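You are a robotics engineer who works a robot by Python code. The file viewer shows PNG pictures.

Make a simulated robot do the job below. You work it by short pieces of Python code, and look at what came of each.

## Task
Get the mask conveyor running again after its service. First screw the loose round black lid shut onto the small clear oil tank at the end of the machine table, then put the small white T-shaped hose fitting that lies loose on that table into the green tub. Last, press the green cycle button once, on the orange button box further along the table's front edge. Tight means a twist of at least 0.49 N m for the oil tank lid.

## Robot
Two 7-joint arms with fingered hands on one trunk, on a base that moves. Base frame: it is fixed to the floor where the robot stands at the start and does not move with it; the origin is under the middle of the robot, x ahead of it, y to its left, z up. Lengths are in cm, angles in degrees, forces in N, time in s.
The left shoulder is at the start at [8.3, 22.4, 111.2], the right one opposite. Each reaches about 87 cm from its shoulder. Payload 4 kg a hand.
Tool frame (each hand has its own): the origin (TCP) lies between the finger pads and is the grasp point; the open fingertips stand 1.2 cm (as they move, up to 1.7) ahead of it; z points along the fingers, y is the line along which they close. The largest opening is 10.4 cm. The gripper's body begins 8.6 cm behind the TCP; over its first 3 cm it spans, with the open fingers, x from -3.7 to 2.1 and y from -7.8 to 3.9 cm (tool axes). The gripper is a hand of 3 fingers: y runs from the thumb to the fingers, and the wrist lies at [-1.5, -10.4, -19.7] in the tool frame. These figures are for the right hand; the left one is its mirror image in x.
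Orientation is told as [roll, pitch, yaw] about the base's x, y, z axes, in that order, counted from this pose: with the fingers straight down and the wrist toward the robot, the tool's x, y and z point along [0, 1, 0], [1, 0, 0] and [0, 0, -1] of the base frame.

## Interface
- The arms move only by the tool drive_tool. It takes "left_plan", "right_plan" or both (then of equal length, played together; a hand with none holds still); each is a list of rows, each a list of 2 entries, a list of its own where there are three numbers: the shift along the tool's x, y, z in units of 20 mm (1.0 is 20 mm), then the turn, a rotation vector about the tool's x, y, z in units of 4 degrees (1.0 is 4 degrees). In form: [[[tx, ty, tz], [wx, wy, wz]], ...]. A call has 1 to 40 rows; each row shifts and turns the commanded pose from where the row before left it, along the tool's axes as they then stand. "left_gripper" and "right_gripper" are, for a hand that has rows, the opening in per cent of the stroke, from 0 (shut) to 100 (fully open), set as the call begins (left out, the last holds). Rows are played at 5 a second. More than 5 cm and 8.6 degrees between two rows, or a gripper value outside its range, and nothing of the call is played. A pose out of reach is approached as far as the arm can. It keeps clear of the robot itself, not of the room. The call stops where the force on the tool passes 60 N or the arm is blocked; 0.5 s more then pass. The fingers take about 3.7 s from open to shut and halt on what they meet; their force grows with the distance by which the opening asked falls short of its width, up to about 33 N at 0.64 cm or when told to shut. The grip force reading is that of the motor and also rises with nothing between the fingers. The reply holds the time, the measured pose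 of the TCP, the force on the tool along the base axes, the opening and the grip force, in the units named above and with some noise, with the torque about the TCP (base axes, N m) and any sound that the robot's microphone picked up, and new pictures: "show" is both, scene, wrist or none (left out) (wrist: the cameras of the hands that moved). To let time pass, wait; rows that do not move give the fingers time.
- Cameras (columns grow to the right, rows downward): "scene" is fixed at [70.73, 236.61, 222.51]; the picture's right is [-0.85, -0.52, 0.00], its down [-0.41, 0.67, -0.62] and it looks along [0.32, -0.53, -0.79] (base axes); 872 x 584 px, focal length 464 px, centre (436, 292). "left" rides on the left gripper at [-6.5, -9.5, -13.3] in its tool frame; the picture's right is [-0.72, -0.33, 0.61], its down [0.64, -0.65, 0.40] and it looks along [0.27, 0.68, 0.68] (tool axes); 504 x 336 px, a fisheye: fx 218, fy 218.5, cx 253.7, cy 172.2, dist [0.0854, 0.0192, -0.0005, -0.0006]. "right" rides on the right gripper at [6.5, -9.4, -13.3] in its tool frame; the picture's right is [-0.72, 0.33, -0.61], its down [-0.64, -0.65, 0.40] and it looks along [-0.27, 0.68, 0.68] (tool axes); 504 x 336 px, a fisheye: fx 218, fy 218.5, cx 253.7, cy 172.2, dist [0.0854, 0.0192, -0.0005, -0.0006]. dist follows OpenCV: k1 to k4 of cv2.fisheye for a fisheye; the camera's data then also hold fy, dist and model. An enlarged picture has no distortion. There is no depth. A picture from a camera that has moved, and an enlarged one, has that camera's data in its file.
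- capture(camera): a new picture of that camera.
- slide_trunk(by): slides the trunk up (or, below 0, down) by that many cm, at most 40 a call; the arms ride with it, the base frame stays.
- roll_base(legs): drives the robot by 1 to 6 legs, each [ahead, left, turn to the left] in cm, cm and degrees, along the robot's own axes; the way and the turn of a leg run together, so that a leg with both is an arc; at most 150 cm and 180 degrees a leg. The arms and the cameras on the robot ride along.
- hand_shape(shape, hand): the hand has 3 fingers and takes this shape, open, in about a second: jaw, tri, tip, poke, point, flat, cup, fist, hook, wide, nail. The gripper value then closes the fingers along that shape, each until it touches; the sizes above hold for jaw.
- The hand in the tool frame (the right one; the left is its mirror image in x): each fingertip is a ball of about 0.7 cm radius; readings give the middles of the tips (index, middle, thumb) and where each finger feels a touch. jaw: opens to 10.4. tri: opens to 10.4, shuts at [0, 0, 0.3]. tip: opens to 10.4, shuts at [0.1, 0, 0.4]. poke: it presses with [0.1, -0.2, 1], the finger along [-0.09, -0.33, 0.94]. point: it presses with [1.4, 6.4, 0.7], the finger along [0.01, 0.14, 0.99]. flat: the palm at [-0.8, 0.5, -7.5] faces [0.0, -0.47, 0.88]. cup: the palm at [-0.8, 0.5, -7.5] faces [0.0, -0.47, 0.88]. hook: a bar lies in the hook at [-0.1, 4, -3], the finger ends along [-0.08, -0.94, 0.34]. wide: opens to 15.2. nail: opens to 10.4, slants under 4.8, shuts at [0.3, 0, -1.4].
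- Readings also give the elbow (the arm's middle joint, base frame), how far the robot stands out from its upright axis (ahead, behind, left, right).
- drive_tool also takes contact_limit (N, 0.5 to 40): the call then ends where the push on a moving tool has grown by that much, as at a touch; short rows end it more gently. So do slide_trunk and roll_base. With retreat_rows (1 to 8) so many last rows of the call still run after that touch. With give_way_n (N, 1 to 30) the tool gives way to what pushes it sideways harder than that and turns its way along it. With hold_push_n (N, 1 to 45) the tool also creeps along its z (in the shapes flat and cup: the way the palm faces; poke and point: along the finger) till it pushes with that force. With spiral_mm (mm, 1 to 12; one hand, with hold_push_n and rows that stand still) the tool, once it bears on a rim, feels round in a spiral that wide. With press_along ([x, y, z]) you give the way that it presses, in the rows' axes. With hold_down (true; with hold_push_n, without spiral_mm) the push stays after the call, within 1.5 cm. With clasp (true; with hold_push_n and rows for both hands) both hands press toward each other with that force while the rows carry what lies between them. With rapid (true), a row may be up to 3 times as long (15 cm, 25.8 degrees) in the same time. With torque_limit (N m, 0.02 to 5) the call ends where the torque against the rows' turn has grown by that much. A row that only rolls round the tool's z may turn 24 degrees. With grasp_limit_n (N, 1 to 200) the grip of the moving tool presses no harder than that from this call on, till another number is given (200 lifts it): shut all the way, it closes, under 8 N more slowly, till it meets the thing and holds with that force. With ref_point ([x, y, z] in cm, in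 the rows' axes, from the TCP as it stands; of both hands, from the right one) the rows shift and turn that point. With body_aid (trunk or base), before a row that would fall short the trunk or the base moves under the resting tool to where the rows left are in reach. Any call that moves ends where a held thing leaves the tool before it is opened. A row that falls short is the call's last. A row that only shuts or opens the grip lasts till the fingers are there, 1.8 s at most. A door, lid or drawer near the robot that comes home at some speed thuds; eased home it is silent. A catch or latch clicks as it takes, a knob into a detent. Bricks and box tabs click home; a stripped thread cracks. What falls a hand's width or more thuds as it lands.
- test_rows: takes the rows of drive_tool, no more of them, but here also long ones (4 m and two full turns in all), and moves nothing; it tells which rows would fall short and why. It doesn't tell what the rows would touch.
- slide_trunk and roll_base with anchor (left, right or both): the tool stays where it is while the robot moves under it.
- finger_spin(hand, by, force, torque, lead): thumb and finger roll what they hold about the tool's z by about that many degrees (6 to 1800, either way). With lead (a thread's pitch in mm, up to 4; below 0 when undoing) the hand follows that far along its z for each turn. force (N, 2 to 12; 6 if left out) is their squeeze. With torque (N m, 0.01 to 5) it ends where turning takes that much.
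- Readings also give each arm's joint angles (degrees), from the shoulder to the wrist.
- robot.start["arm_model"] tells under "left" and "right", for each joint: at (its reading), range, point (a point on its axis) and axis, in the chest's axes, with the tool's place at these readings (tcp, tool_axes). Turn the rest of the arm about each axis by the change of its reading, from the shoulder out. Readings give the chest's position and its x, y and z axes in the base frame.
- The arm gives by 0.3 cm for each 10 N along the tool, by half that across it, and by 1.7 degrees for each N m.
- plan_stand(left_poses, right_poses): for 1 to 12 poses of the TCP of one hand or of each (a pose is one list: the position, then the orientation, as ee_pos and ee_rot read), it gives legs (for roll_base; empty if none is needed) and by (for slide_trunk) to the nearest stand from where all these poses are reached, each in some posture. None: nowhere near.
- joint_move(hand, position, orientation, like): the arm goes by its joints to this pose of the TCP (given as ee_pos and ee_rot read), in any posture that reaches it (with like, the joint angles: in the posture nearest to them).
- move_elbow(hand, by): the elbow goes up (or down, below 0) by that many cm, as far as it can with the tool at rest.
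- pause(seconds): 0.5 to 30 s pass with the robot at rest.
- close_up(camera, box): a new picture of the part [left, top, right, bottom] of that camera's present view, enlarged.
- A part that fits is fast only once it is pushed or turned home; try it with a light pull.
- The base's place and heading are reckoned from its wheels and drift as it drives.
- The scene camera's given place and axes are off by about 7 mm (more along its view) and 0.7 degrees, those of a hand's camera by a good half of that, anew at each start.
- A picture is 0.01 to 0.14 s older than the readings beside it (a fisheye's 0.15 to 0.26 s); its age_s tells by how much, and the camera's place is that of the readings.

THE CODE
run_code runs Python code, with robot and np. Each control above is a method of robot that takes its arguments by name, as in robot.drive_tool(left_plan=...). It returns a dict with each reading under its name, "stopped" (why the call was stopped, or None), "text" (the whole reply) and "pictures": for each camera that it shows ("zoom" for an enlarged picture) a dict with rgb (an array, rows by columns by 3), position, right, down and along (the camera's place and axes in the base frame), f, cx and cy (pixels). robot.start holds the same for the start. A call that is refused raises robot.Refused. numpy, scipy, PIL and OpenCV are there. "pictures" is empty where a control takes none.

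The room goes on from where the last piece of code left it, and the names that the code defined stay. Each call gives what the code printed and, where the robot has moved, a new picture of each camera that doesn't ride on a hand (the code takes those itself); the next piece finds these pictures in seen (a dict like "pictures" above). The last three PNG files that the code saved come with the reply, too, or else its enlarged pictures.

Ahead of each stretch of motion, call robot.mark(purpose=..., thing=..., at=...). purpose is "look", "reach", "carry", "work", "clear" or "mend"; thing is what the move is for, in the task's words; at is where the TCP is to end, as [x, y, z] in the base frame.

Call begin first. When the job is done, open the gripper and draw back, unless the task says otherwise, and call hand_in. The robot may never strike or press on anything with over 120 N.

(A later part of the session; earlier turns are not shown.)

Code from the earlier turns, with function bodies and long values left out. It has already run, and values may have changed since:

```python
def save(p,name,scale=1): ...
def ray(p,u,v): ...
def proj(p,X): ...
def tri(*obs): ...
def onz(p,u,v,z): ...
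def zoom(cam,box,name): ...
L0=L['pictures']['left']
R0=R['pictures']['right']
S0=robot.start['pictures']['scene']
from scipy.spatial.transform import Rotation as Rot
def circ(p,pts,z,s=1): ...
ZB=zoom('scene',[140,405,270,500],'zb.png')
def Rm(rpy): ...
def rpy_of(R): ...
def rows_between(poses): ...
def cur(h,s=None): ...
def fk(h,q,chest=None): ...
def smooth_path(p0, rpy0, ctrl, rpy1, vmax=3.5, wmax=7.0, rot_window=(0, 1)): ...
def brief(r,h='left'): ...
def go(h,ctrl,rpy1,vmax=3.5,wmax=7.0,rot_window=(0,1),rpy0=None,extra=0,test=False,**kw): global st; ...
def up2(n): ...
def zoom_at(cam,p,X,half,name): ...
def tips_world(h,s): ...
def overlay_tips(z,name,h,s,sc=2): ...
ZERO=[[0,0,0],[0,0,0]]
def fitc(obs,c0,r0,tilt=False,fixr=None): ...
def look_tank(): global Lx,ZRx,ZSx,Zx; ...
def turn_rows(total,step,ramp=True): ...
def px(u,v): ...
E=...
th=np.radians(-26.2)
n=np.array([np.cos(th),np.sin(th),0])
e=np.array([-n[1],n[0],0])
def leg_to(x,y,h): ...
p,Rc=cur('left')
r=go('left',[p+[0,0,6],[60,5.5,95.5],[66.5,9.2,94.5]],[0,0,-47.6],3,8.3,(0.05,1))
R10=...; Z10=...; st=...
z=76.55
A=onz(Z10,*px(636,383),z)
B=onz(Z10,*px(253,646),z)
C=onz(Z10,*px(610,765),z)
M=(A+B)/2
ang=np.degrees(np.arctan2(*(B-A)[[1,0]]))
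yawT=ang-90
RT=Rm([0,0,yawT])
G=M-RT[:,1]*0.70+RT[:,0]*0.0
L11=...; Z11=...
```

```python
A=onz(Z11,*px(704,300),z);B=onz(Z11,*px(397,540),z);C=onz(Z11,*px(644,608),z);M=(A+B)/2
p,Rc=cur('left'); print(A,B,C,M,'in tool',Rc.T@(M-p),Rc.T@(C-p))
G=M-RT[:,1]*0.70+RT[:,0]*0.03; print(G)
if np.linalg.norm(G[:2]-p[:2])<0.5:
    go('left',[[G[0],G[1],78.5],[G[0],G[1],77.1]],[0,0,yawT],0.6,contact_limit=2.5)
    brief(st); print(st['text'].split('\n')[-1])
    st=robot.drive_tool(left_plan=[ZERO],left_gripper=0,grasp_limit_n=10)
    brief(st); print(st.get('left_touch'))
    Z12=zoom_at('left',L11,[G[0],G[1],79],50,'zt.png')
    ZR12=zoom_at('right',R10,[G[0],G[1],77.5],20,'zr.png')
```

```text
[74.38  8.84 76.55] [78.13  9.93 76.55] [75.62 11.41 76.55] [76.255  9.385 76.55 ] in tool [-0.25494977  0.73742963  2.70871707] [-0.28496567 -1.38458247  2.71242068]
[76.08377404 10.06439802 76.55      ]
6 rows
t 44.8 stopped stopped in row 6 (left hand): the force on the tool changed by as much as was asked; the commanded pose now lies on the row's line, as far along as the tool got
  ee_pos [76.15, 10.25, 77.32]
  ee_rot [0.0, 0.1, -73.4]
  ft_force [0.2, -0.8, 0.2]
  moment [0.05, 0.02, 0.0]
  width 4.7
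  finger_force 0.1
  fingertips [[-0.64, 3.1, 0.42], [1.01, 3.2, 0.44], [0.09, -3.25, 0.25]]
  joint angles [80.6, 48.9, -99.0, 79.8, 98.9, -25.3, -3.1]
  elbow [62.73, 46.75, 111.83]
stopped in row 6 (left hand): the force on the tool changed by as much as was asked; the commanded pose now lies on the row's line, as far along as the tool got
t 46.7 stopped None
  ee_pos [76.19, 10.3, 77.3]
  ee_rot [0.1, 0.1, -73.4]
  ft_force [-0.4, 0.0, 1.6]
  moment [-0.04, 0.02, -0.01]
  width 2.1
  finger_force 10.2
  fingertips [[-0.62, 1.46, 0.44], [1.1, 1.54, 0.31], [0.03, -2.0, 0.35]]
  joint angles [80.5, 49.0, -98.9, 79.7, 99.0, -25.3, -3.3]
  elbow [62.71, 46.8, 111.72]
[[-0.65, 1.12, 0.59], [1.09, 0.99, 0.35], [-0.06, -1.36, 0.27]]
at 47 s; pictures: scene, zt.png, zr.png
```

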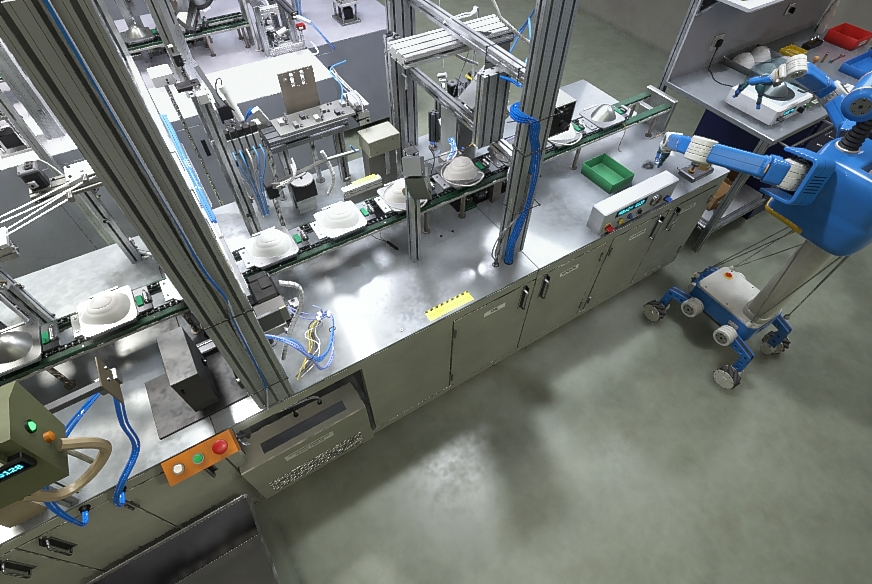

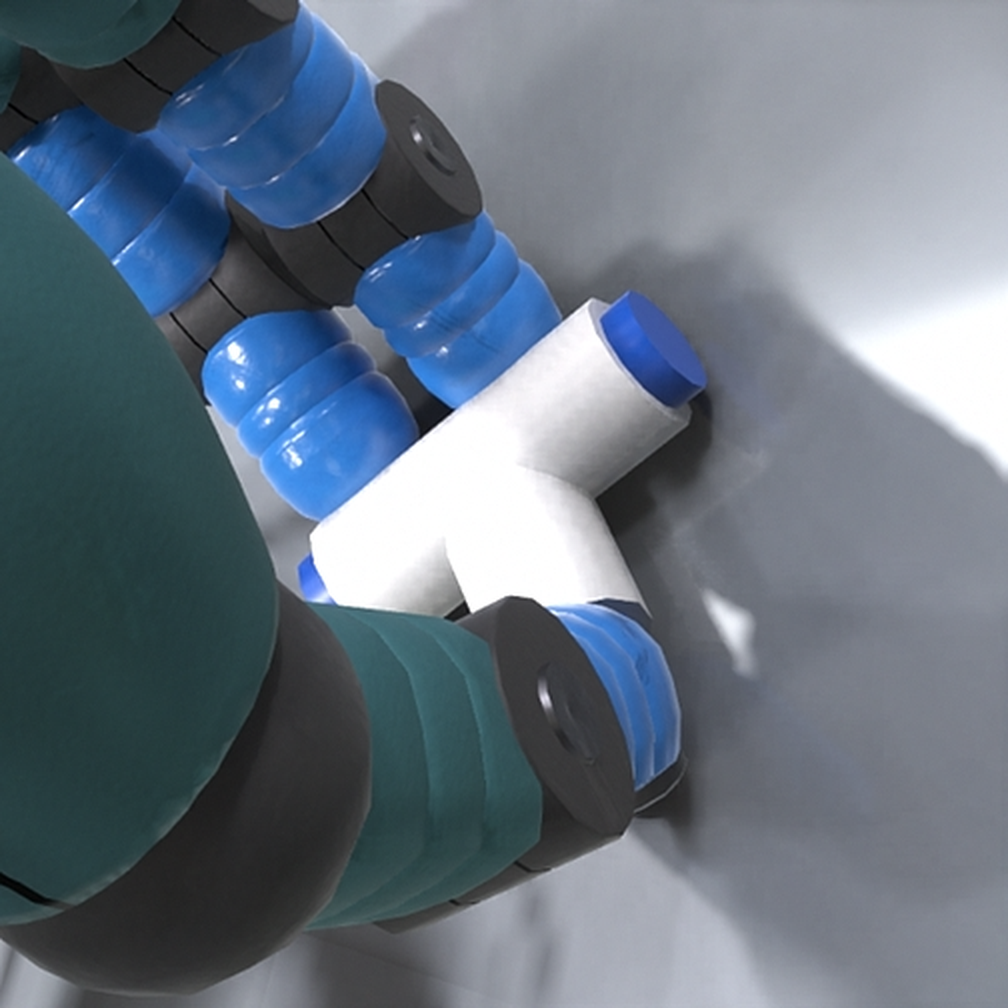

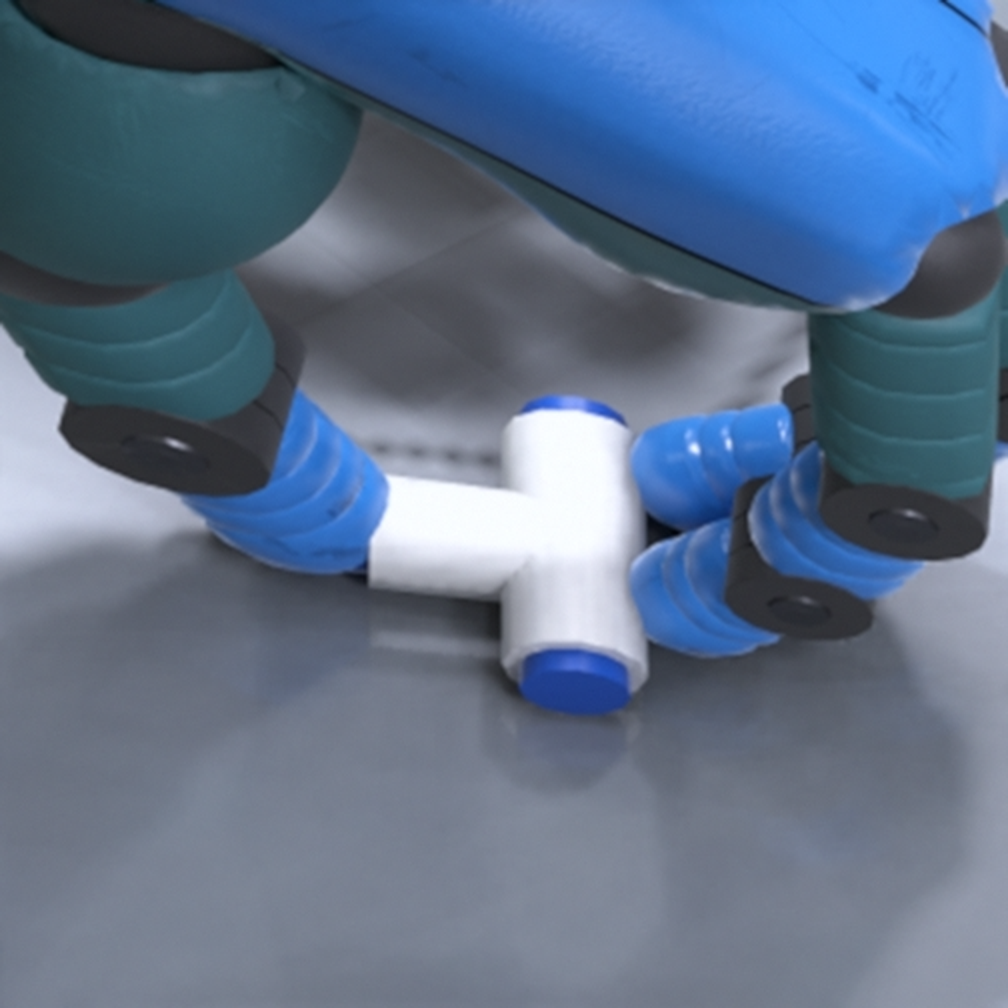

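```python
p,Rc=cur('left')
TB=[93.6,35.0]
robot.mark(purpose="carry",thing="white T-shaped hose fitting",at=[93.6,35.0,77.6])
r=go('left',[p+[0,0,13],[90,30,95],[*TB,84]],[0,0,-30],3,7,(0.1,1))
brief(st); print(st.get('left_touch'))
L13=robot.capture(camera='left')['pictures']['left']; save(L13,'l.png',2)
ZS13=robot.close_up(camera='scene',box=[560,100,770,240])['pictures']['zoom'];save(ZS13,'zs.png')
```

```text
21 rows
t 51.7 stopped None
  ee_pos [93.48, 35.06, 83.7]
  ee_rot [0.0, -0.1, -29.8]
  ft_force [0.4, -0.7, 0.5]
  moment [0.0, 0.04, 0.01]
  width 2.03
  finger_force 9.7
  fingertips [[-0.62, 1.46, 0.44], [1.1, 1.54, 0.31], [0.04, -1.91, 0.37]]
  joint angles [82.9, 70.6, -104.5, 72.3, 98.3, -28.4, 17.6]
  elbow [60.26, 58.03, 116.49]
[[-0.68, 1.07, 0.51], [1.01, 0.89, 0.43], [-0.01, -1.4, 0.32]]
at 52 s; pictures: scene, l.png, zs.png
```

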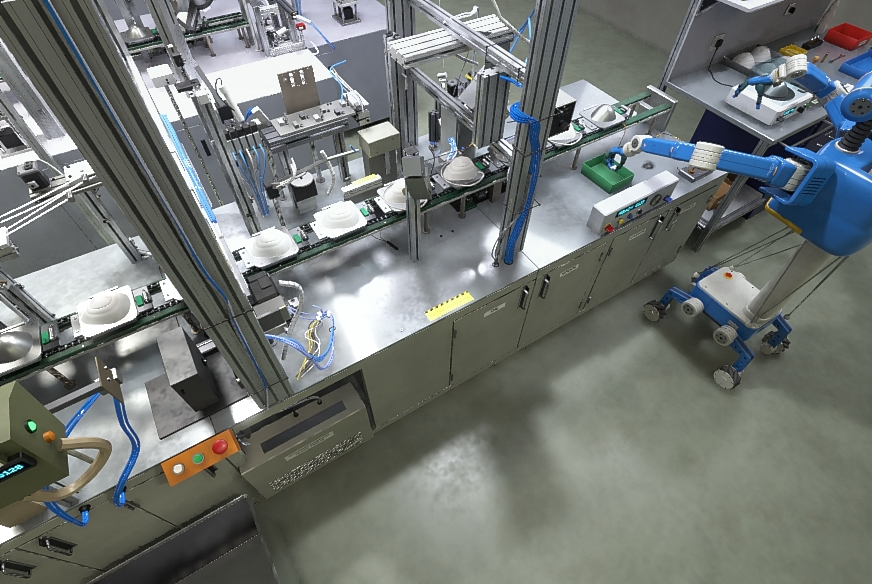

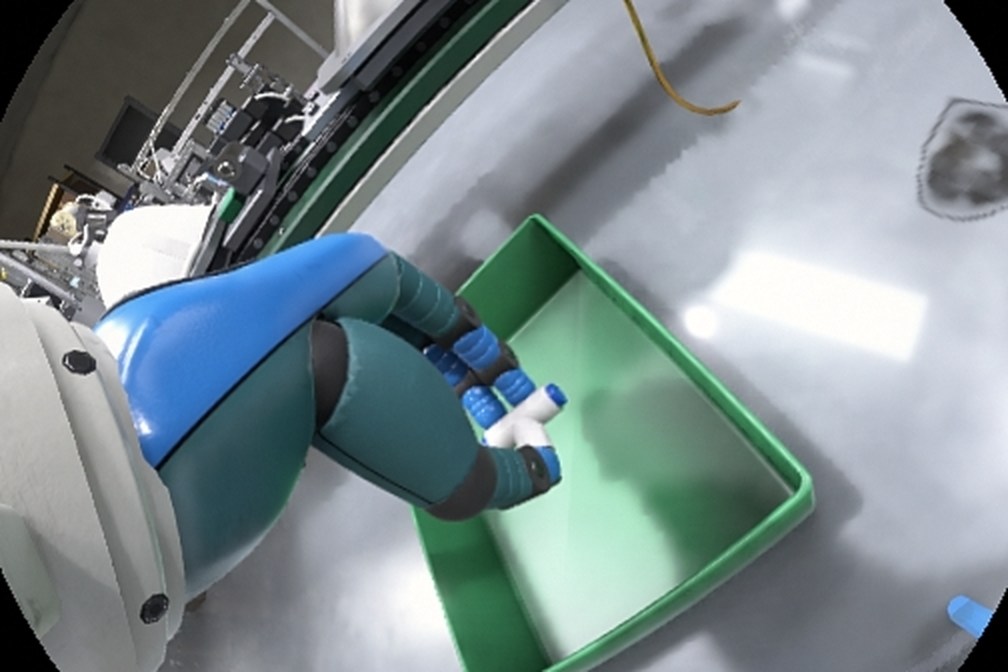

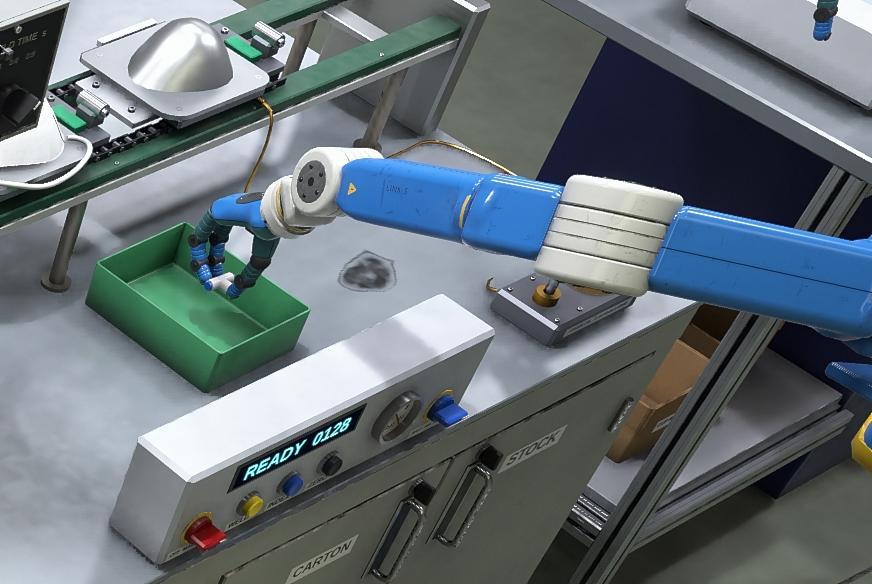

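```python
print([onz(L13,u/2,v/2,82.4) for u,v in [(533,213),(812,482)]])
go('left',[[*TB,81],[*TB,77.7]],[0,0,-30],1.0,contact_limit=2.5)
brief(st)
if st['left_ee_pos'][2]<78.6:
    robot.mark(purpose="clear",thing="white T-shaped hose fitting",at=[93.6,35.0,77.7])
    st=robot.drive_tool(left_plan=[ZERO],left_gripper=45)
    brief(st); print(st['text'].split('\n')[-1])
L14=robot.capture(camera='left')['pictures']['left']; save(L14,'l.png',2)
ZC=zoom('scene',[130,350,480,584],'zc.png')
```

```text
[array([100.8 ,  24.16,  82.4 ]), array([83.28, 32.39, 82.4 ])]
10 rows
t 54.8 stopped None
  ee_pos [93.76, 34.75, 77.76]
  ee_rot [0.0, -0.1, -29.8]
  ft_force [-0.5, 0.0, -0.3]
  moment [0.03, -0.03, 0.0]
  width 2.03
  finger_force 9.7
  fingertips [[-0.62, 1.46, 0.44], [1.1, 1.54, 0.31], [0.04, -1.91, 0.37]]
  joint angles [76.4, 65.6, -103.5, 66.9, 97.4, -23.7, 17.3]
  elbow [60.86, 56.19, 112.86]
t 56.0 stopped None
  ee_pos [93.65, 34.71, 77.72]
  ee_rot [0.0, -0.1, -29.8]
  ft_force [0.5, 0.8, -0.4]
  moment [-0.03, -0.02, -0.01]
  width 4.55
  finger_force 0.1
  fingertips [[-0.56, 3.01, 0.41], [1.12, 2.99, 0.34], [-0.05, -3.23, 0.36]]
  joint angles [76.4, 65.6, -103.7, 67.2, 97.1, -23.5, 17.8]
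  elbow [60.83, 56.05, 112.83]
chest axes: [[0.891, -0.4541, -0.0029], [0.4541, 0.891, -0.0006], [0.0029, -0.0008, 1.0]]
2.49 times; it has an f, cx and cy of its own (584, 872, 3) {'position': array([ 70.73, 236.61, 222.51]), 'right': array([-0.853, -0.522,  0.   ]), 'down': array([-0.4099,  0.6698, -0.6191]), 'along': array([ 0.3232, -0.5281, -0.7853]), 'f': 1156.9, 'cx': 762.4, 'cy': -143.5, 'age_s': 0.055}
at 56 s; pictures: scene, l.png, zc.png
```

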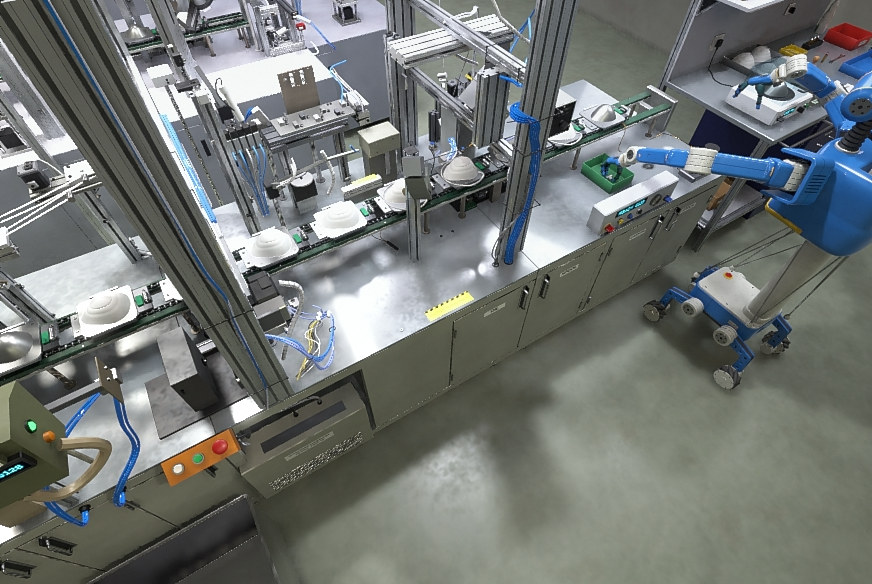

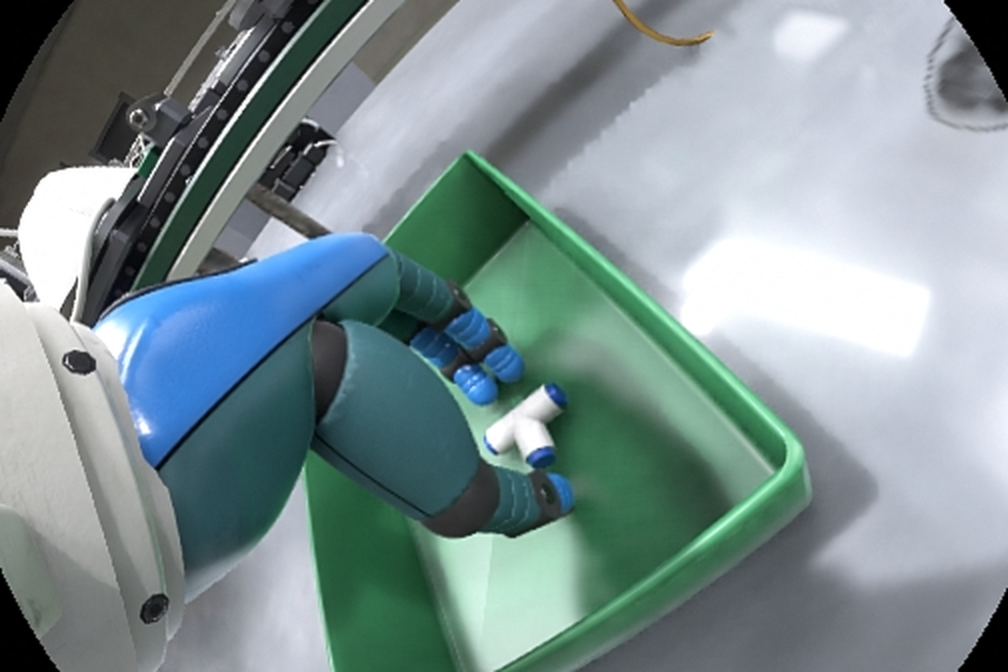

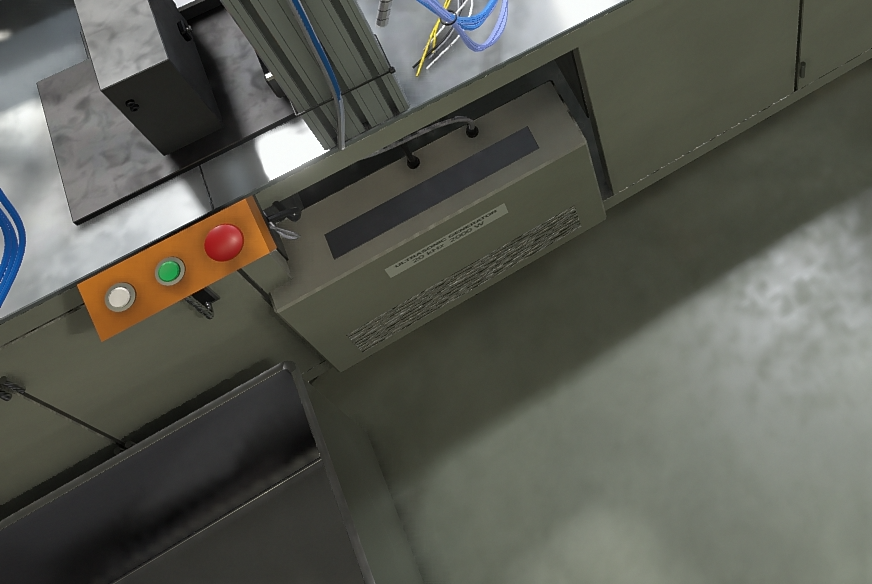

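```python
def ne(X): return (round(float(X@n),1),round(float(X@e),1),round(float(X[2]),1))
def W(nn,ee,z=0): return nn*n+ee*e+np.array([0,0,z])
for zz in (20,30,35,40,45): print('bin top corner',ne(onz(ZC,293,364,zz)),ne(onz(ZC,372,580,zz)))
print('bin bottom corner',ne(onz(ZC,320,461,1)))
for zz in (0,5,10): print('gen bottom',ne(onz(ZC,340,372,zz)),ne(onz(ZC,606,216,zz)))
for zz in (40,45,50,55): print('gen top',ne(onz(ZC,280,312,zz)),ne(onz(ZC,584,137,zz)))
print('edge',ne(onz(ZC,0,320,76)),ne(onz(ZC,330,150,76)),ne(onz(ZC,620,0,76)))
for zz in (70,73,76): print('box',[ne(onz(ZB,u,v,zz)) for u,v in [(165,363),(226,502),(642,280),(581,150),(392,328)]])
for zz in (100,120,140): print('pendant',ne(onz(S0,70,475,zz)),ne(onz(S0,110,450,zz)),ne(onz(S0,10,525,zz)))
```

```text
bin top corner (45.1, 281.1, 20.0) (8.9, 280.9, 20.0)
bin top corner (40.8, 279.2, 30.0) (6.4, 279.1, 30.0)
bin top corner (38.7, 278.3, 35.0) (5.2, 278.2, 35.0)
bin top corner (36.6, 277.4, 40.0) (3.9, 277.3, 40.0)
bin top corner (34.4, 276.4, 45.0) (2.7, 276.3, 45.0)
bin bottom corner (35.1, 285.8, 1.0)
gen bottom (47.7, 278.0, 0.0) (47.6, 223.9, 0.0)
gen bottom (45.7, 277.2, 5.0) (45.6, 224.3, 5.0)
gen bottom (43.7, 276.5, 10.0) (43.6, 224.7, 10.0)
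gen top (45.0, 276.6, 40.0) (45.8, 224.2, 40.0)
gen top (42.7, 275.7, 45.0) (43.4, 224.7, 45.0)
gen top (40.3, 274.8, 50.0) (41.0, 225.3, 50.0)
gen top (37.9, 273.9, 55.0) (38.6, 225.8, 55.0)
edge (45.5, 299.4, 76.0) (45.2, 257.7, 76.0) (45.1, 213.8, 76.0)
box [(48.3, 292.4, 70.0), (39.3, 291.3, 70.0), (39.2, 269.8, 70.0), (48.1, 270.4, 70.0), (43.8, 281.8, 70.0)]
box [(46.5, 291.4, 73.0), (37.8, 290.4, 73.0), (37.6, 269.3, 73.0), (46.3, 269.8, 73.0), (42.1, 281.0, 73.0)]
box [(44.8, 290.5, 76.0), (36.2, 289.4, 76.0), (36.0, 268.8, 76.0), (44.6, 269.3, 76.0), (40.4, 280.3, 76.0)]
pendant (40.3, 303.1, 100.0) (41.8, 293.3, 100.0) (35.1, 316.7, 100.0)
pendant (27.1, 293.4, 120.0) (28.3, 285.2, 120.0) (22.7, 304.8, 120.0)
pendant (13.8, 283.6, 140.0) (14.7, 277.1, 140.0) (10.3, 292.8, 140.0)
at 56 s; pictures: none, as the robot has not moved
```

```python
p,Rc=cur('left')
x0,y0,h0=st['robot x, y, heading']; Rb=Rot.from_euler('z',h0,degrees=True).as_matrix()
Q=np.array([x0,y0,0])+Rb@np.array([55,37,97.]); print(Q)
robot.mark(purpose="clear",thing="green tub",at=[float(x) for x in Q])
r=go('left',[p+[0,0,14],p+[-3,1,19.5],Q],[0,-35,h0],3,7,(0.3,1))
brief(st)
L15=robot.capture(camera='left')['pictures']['left']; save(L15,'l.png',2)
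ZS15=robot.close_up(camera='scene',box=[560,100,770,240])['pictures']['zoom'];save(ZS15,'zs.png')
ZR15=zoom_at('right',R10,[57.2,4.6,87],42,'zr.png')
```

```text
[78.25686582 38.59290387 97.        ]
16 rows
t 59.6 stopped None
  ee_pos [78.15, 38.57, 96.94]
  ee_rot [-0.3, -34.6, -27.4]
  ft_force [-0.4, -0.2, 0.1]
  moment [-0.01, 0.0, 0.0]
  width 4.57
  finger_force 0.1
  fingertips [[-0.56, 3.01, 0.41], [1.12, 2.99, 0.34], [-0.05, -3.23, 0.36]]
  joint angles [75.1, 110.9, -94.9, 132.6, -4.4, -33.2, 109.5]
  elbow [45.47, 73.17, 121.39]
at 60 s; pictures: scene, l.png, zs.png, zr.png
```

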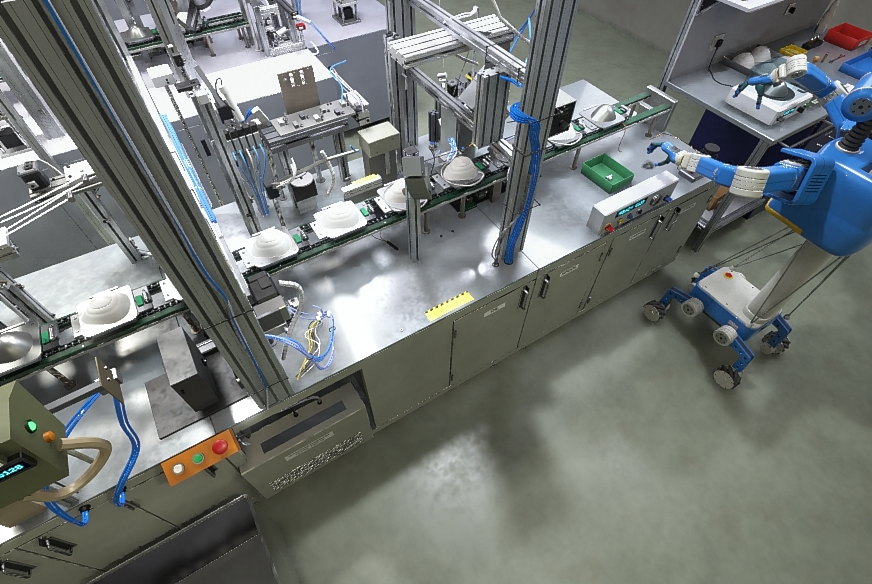

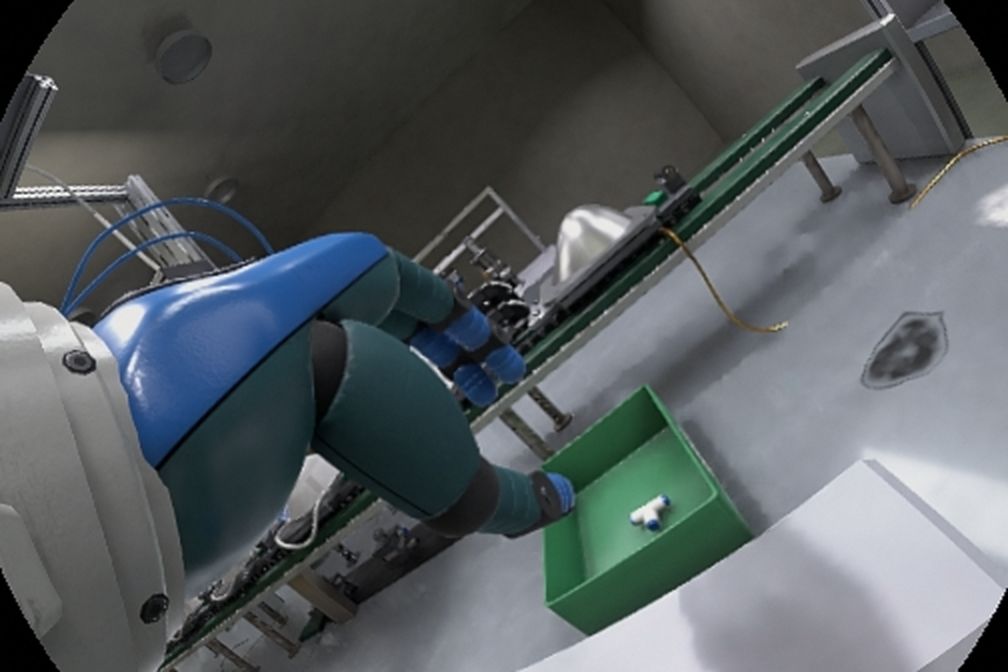

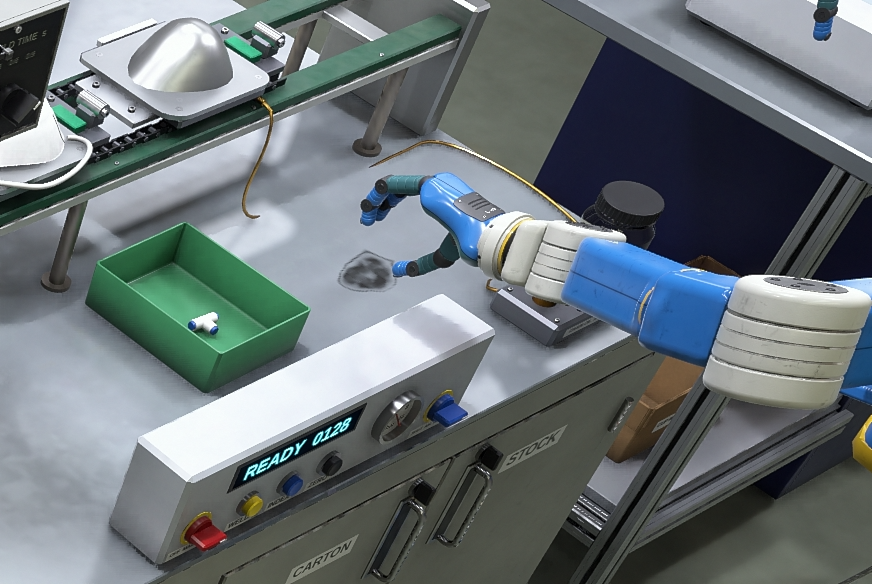

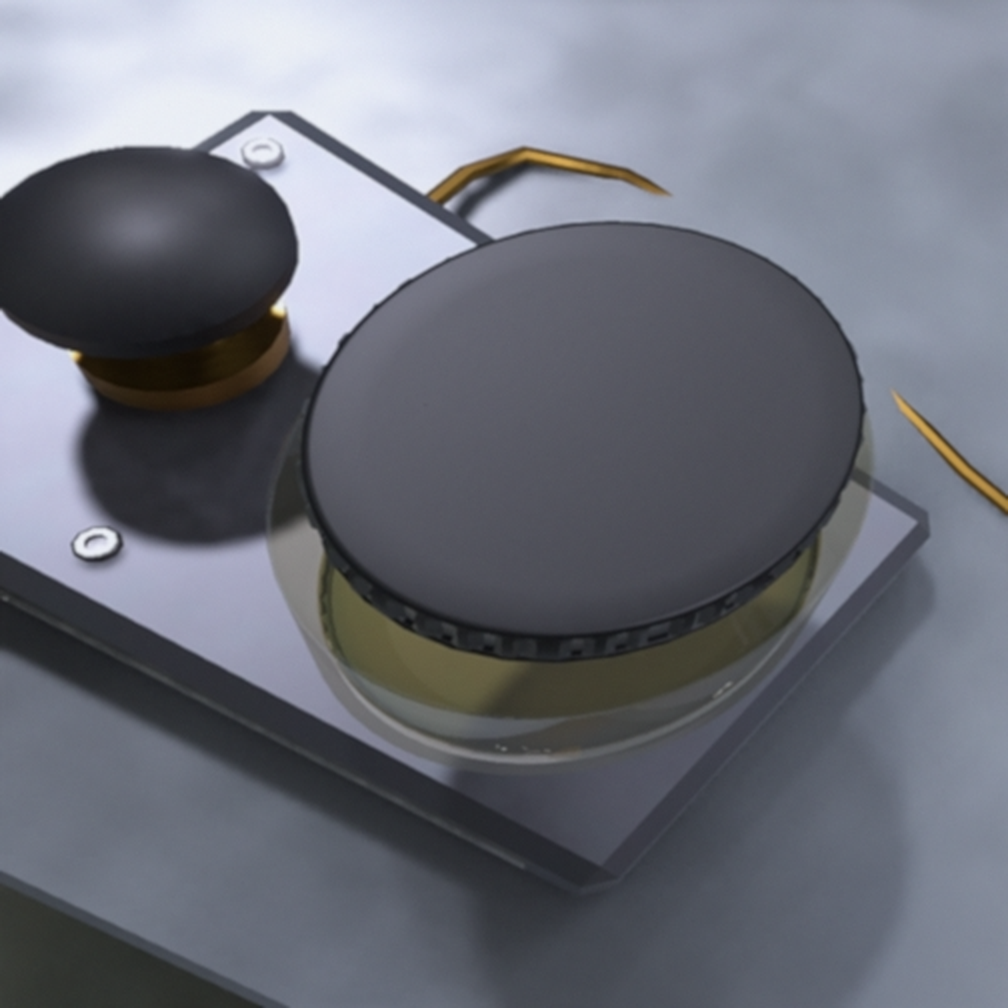

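```python
A1=W(-27.5,90);A2=W(-27.5,236)
leg1=leg_to(A1[0],A1[1],-26.2); legs=[leg1,[0,146,0]]; print(legs)
robot.mark(purpose="reach",thing="green cycle button",at=[float(x) for x in W(38,280,74.5)])
st=robot.roll_base(legs=legs); print(st['text'])
L16=robot.capture(camera='left')['pictures']['left']; save(L16,'l.png',2)
R16=robot.capture(camera='right')['pictures']['right']; save(R16,'r.png',2)
```

```text
[[-25.550039949838038, 56.75453114787663, 0.9000000000000021], [0, 146, 0]]
time_s: 69.7
left_ee_pos: [141.69, 236.31, 97.09]
left_ee_rot: [-0.4, -35.0, -24.0]
left_ft_force: [-0.4, 0.5, 0.2]
left_moment: [-0.03, -0.03, 0.01]
left_width: 4.57
left_finger_force: 0.0
left_shape: jaw
left_fingertips: [[-0.56, 3.01, 0.41], [1.12, 2.99, 0.34], [-0.05, -3.23, 0.36]]
left_joint angles: [75.0, 110.9, -94.9, 132.8, -5.0, -33.4, 110.0]
left_elbow: [106.58, 269.15, 121.48]
right_ee_pos: [119.73, 188.86, 108.93]
right_ee_rot: [-0.1, 0.1, -23.8]
right_ft_force: [-0.5, 0.4, -0.6]
right_moment: [-0.05, 0.02, -0.01]
right_width: 10.37
right_finger_force: 0.2
right_shape: jaw
right_fingertips: [[0.62, 5.73, 0.25], [-1.14, 5.92, 0.41], [0.07, -5.83, 0.2]]
right_joint angles: [72.7, 61.2, -35.2, 117.4, -111.1, 102.5, -118.3]
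right_elbow: [88.98, 171.64, 113.77]
trunk travel left (down, up): [-52.3, 41.7]
robot x, y, heading: [76.2, 224.37, -23.9]
stands out: [61.5, 33.6, 60.9, 50.7]
chest position: [76.85, 224.69, 110.82]
chest axes: [[0.9157, -0.4019, -0.0022], [0.4019, 0.9157, -0.0031], [0.0032, 0.002, 1.0]]
at 70 s; pictures: scene, l.png, r.png
```

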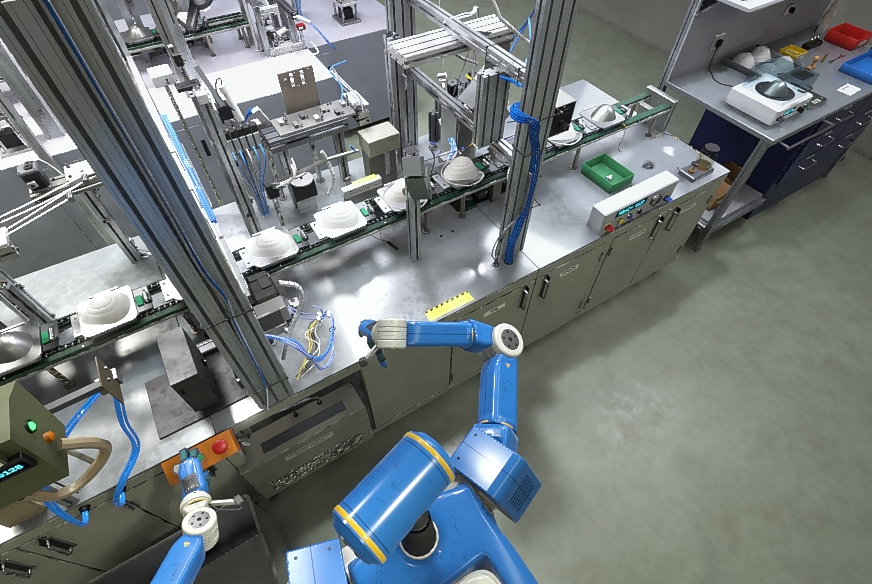

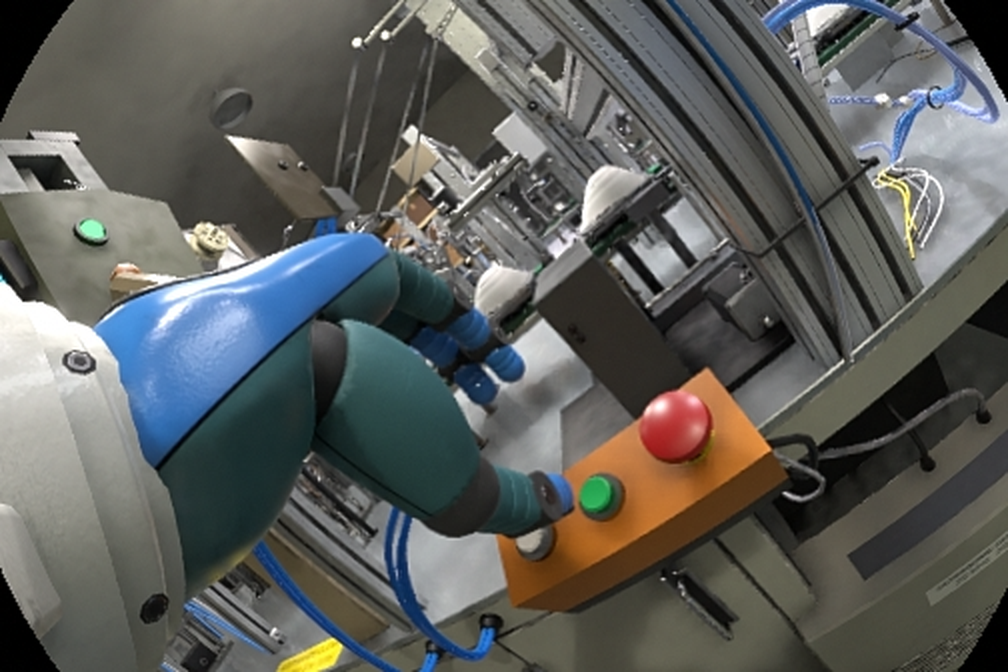

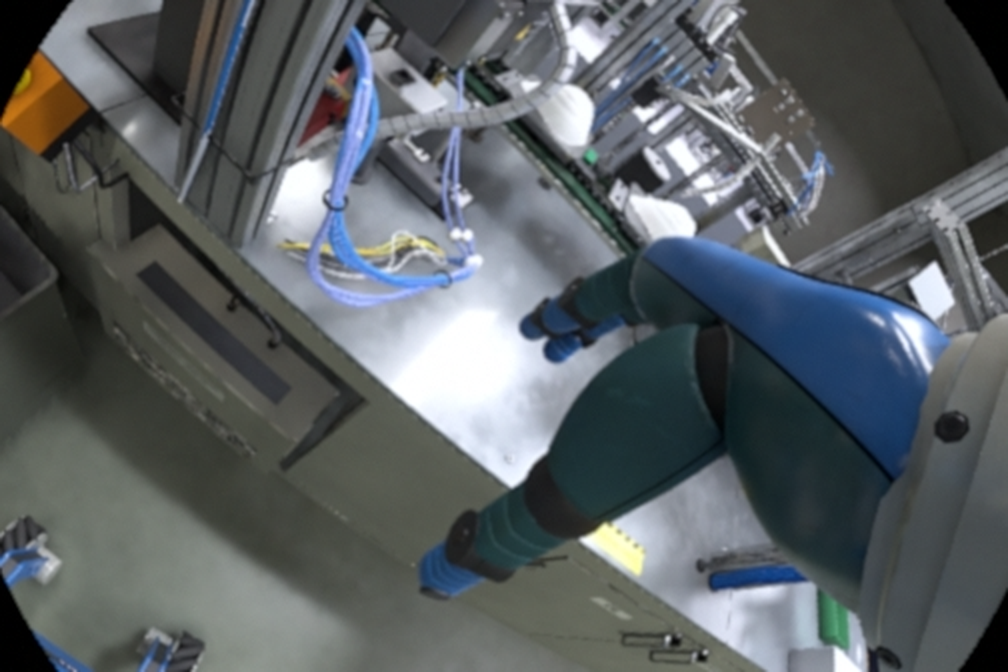

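```python
Z16=zoom('left',[240,170,405,315],'zl.png');up2('zl.png')
ZR16=zoom('right',[0,15,70,100],'zr.png');up2('zr.png')
Z16b=zoom('left',[275,225,325,272],'zt.png');up2('zt.png')
```

```text
2.41 times; it has an f, cx and cy of its own (504, 504, 3) {'position': array([125.2 , 236.78, 102.61]), 'right': array([-0.2193, -0.6941, -0.6857]), 'down': array([-0.0164,  0.7053, -0.7087]), 'along': array([ 0.9755, -0.1442, -0.166 ]), 'f': 525.8, 'cx': 36.7, 'cy': 34.9, 'age_s': 0.214}
1.33 times; it has an f, cx and cy of its own (504, 504, 3) {'position': array([113.73, 198.48, 122.35]), 'right': array([ 0.0127, -0.7882,  0.6152]), 'down': array([-0.8565, -0.326 , -0.4001]), 'along': array([ 0.516 , -0.5219, -0.6792]), 'f': 290.9, 'cx': 623.6, 'cy': 623.6, 'age_s': 0.202}
8.62 times; it has an f, cx and cy of its own (504, 504, 3) {'position': array([125.2 , 236.78, 102.61]), 'right': array([-0.2193, -0.6941, -0.6857]), 'down': array([-0.0164,  0.7053, -0.7087]), 'along': array([ 0.9755, -0.1442, -0.166 ]), 'f': 1880.2, 'cx': -174.6, 'cy': -444.2, 'age_s': 0.214}
at 70 s; pictures: zl.png, zr.png, zt.png
```

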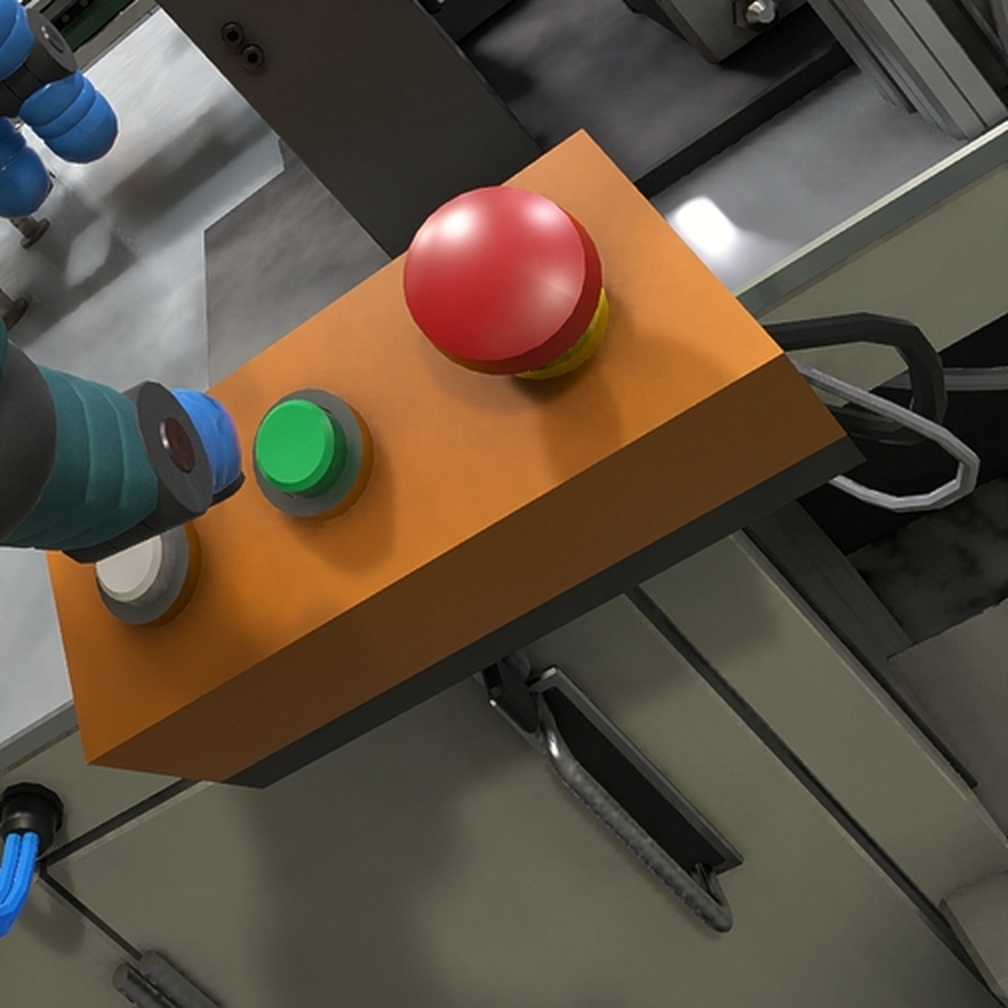

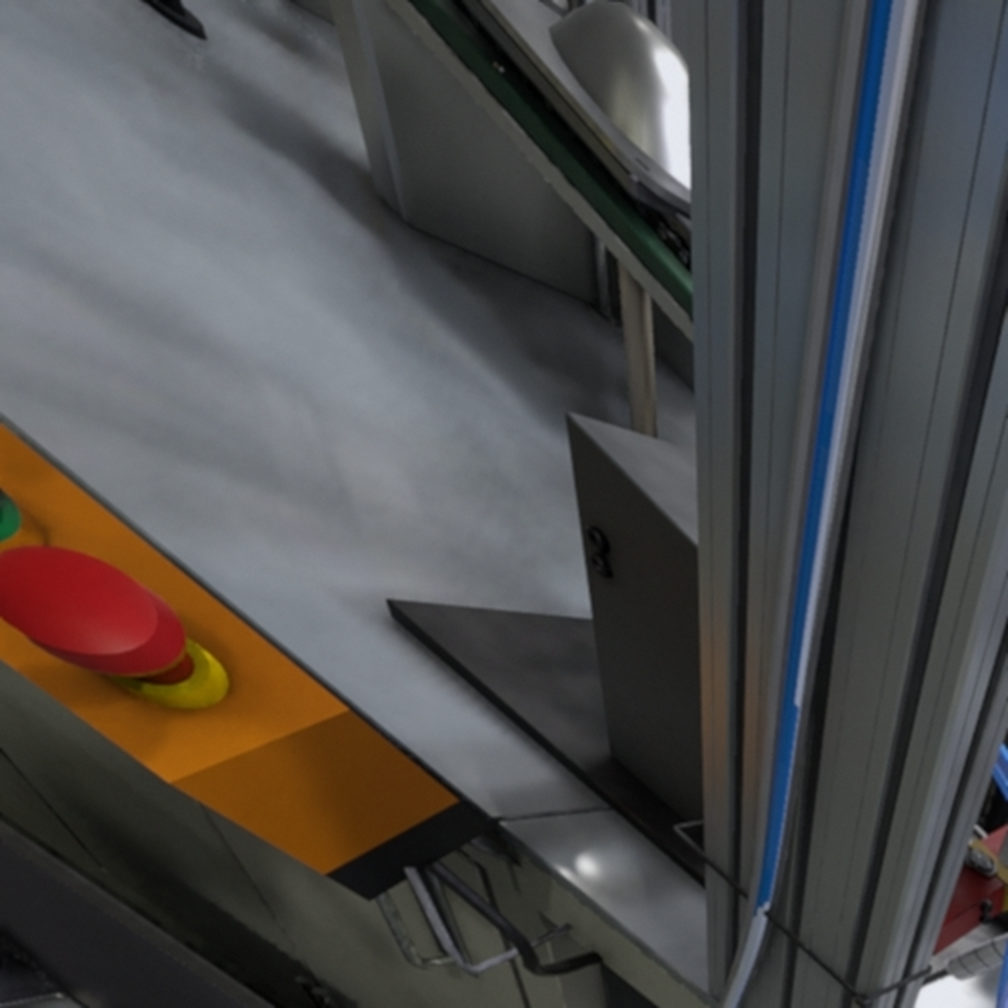

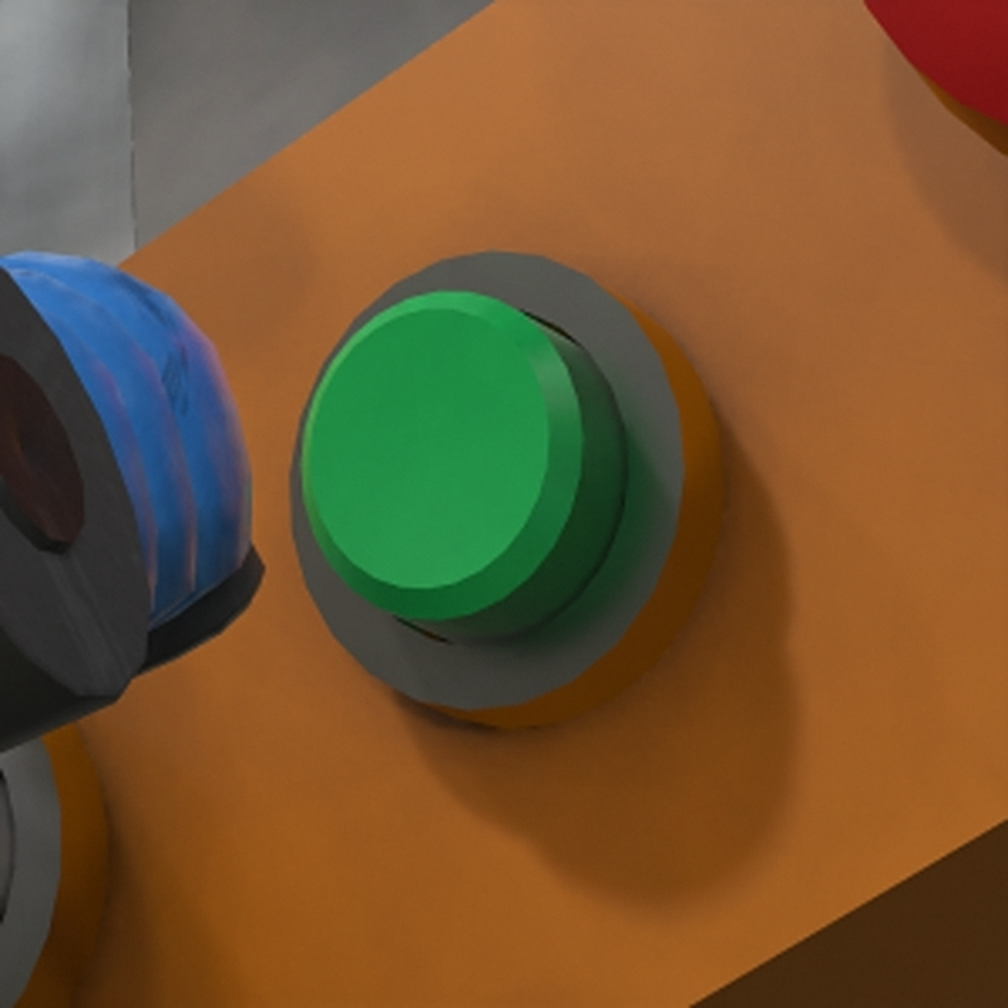

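```python
c1=tri((Z16,*px(582,128)),(ZR16,*px(352,709)));c2=tri((Z16,*px(784,352)),(ZR16,*px(168,782)));c3=tri((Z16,*px(847,435)),(ZR16,*px(327,874)))
print(c1,c2,c3)
c1,c2,c3=c1[0],c2[0],c3[0]
o,d=ray(Z16,*px(87,764)); c4=o+d*(c2[2]-o[2])/d[2]; print(c4,np.linalg.norm(c4-c2),np.degrees(np.arctan2(*(c4-c2)[[1,0]]))-90)
u=(c1-c2)/np.linalg.norm(c1-c2); w=(c4-c2)/np.linalg.norm(c4-c2); N=np.cross(u,w);N/=np.linalg.norm(N)
print('N',N,np.degrees(np.arccos(N[2])),np.degrees(np.arctan2(-N[1],-N[0])),(c2-c3)/np.linalg.norm(c2-c3),u@w,np.linalg.norm(c1-c2))
o,d=ray(Z16b,*px(429,448))
for h in (0.8,1.2,1.6):
    X=o+d*((c2+h*N-o)@N)/(d@N); print(h,X.round(2),((X-c2)@u).round(2),((X-c2)@w).round(2))
```

```text
(array([148.29, 225.13,  88.51]), [0.13, 0.13]) (array([142.52, 227.91,  85.52]), [0.1, 0.1]) (array([145.22, 226.69,  80.13]), [0.13, 0.13])
[150.80528623 245.09583642  85.52      ] 19.078756280223146 -25.738701037530646
N [-0.38104346  0.18370093  0.90612353] 25.024968826297332 -25.738701037530657 [-0.43897797  0.19835301  0.87633009] 0.0002185775103622777 7.0683378527062395
0.8 [149.66 235.8   87.8 ] 3.69 10.2
1.2 [149.23 235.81  88.06] 3.44 10.03
1.6 [148.8  235.83  88.32] 3.2 9.86
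at 70 s; pictures: none, as the robot has not moved
```

```python
BT=np.array([149.33,235.8,88.0])
Rp=Rm([0,-40,-25.7]); tipo=np.array([-0.1,-0.2,1.0])
robot.mark(purpose="reach",thing="green cycle button",at=[float(x) for x in BT-Rp@tipo])
st=robot.hand_shape(shape='poke',hand='left'); brief(st)
H=BT+3*N-Rp@tipo
r=go('left',[H+3*N,H],[0,-40,-25.7],2,5)
brief(st)
L17=robot.capture(camera='left')['pictures']['left']; save(L17,'l.png',2)
Z17=zoom_at('left',L17,BT+1.5*N,55,'zt.png'); overlay_tips(Z17,'zt.png','left',st)
ZS17=robot.close_up(camera='scene',box=[140,405,270,500])['pictures']['zoom'];save(ZS17,'zs.png')
```

```text
t 71.3 stopped None
  ee_pos [141.65, 236.26, 97.16]
  ee_rot [-0.4, -35.0, -24.0]
  ft_force [-0.7, 0.2, -0.6]
  moment [0.02, 0.02, 0.04]
  width 0.02
  finger_force 0.0
  fingertips [[-0.12, 0.58, 0.46], [1.01, -0.33, -4.52], [-1.16, 0.15, -3.98]]
  joint angles [74.9, 111.0, -94.9, 132.7, -5.3, -33.2, 110.3]
  elbow [106.58, 269.15, 121.48]
7 rows
t 73.1 stopped None
  ee_pos [147.75, 236.47, 91.54]
  ee_rot [0.2, -39.8, -25.9]
  ft_force [-0.7, 0.1, 0.0]
  moment [0.0, 0.01, 0.02]
  width 0.02
  finger_force 0.1
  fingertips [[-0.16, 0.07, 0.31], [0.91, -0.2, -4.78], [-0.58, -0.29, -4.05]]
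  joint angles [65.4, 99.4, -94.7, 117.4, -32.6, -33.7, 133.0]
  elbow [111.82, 266.62, 118.38]
at 73 s; pictures: scene, l.png, zt.png, zs.png
```

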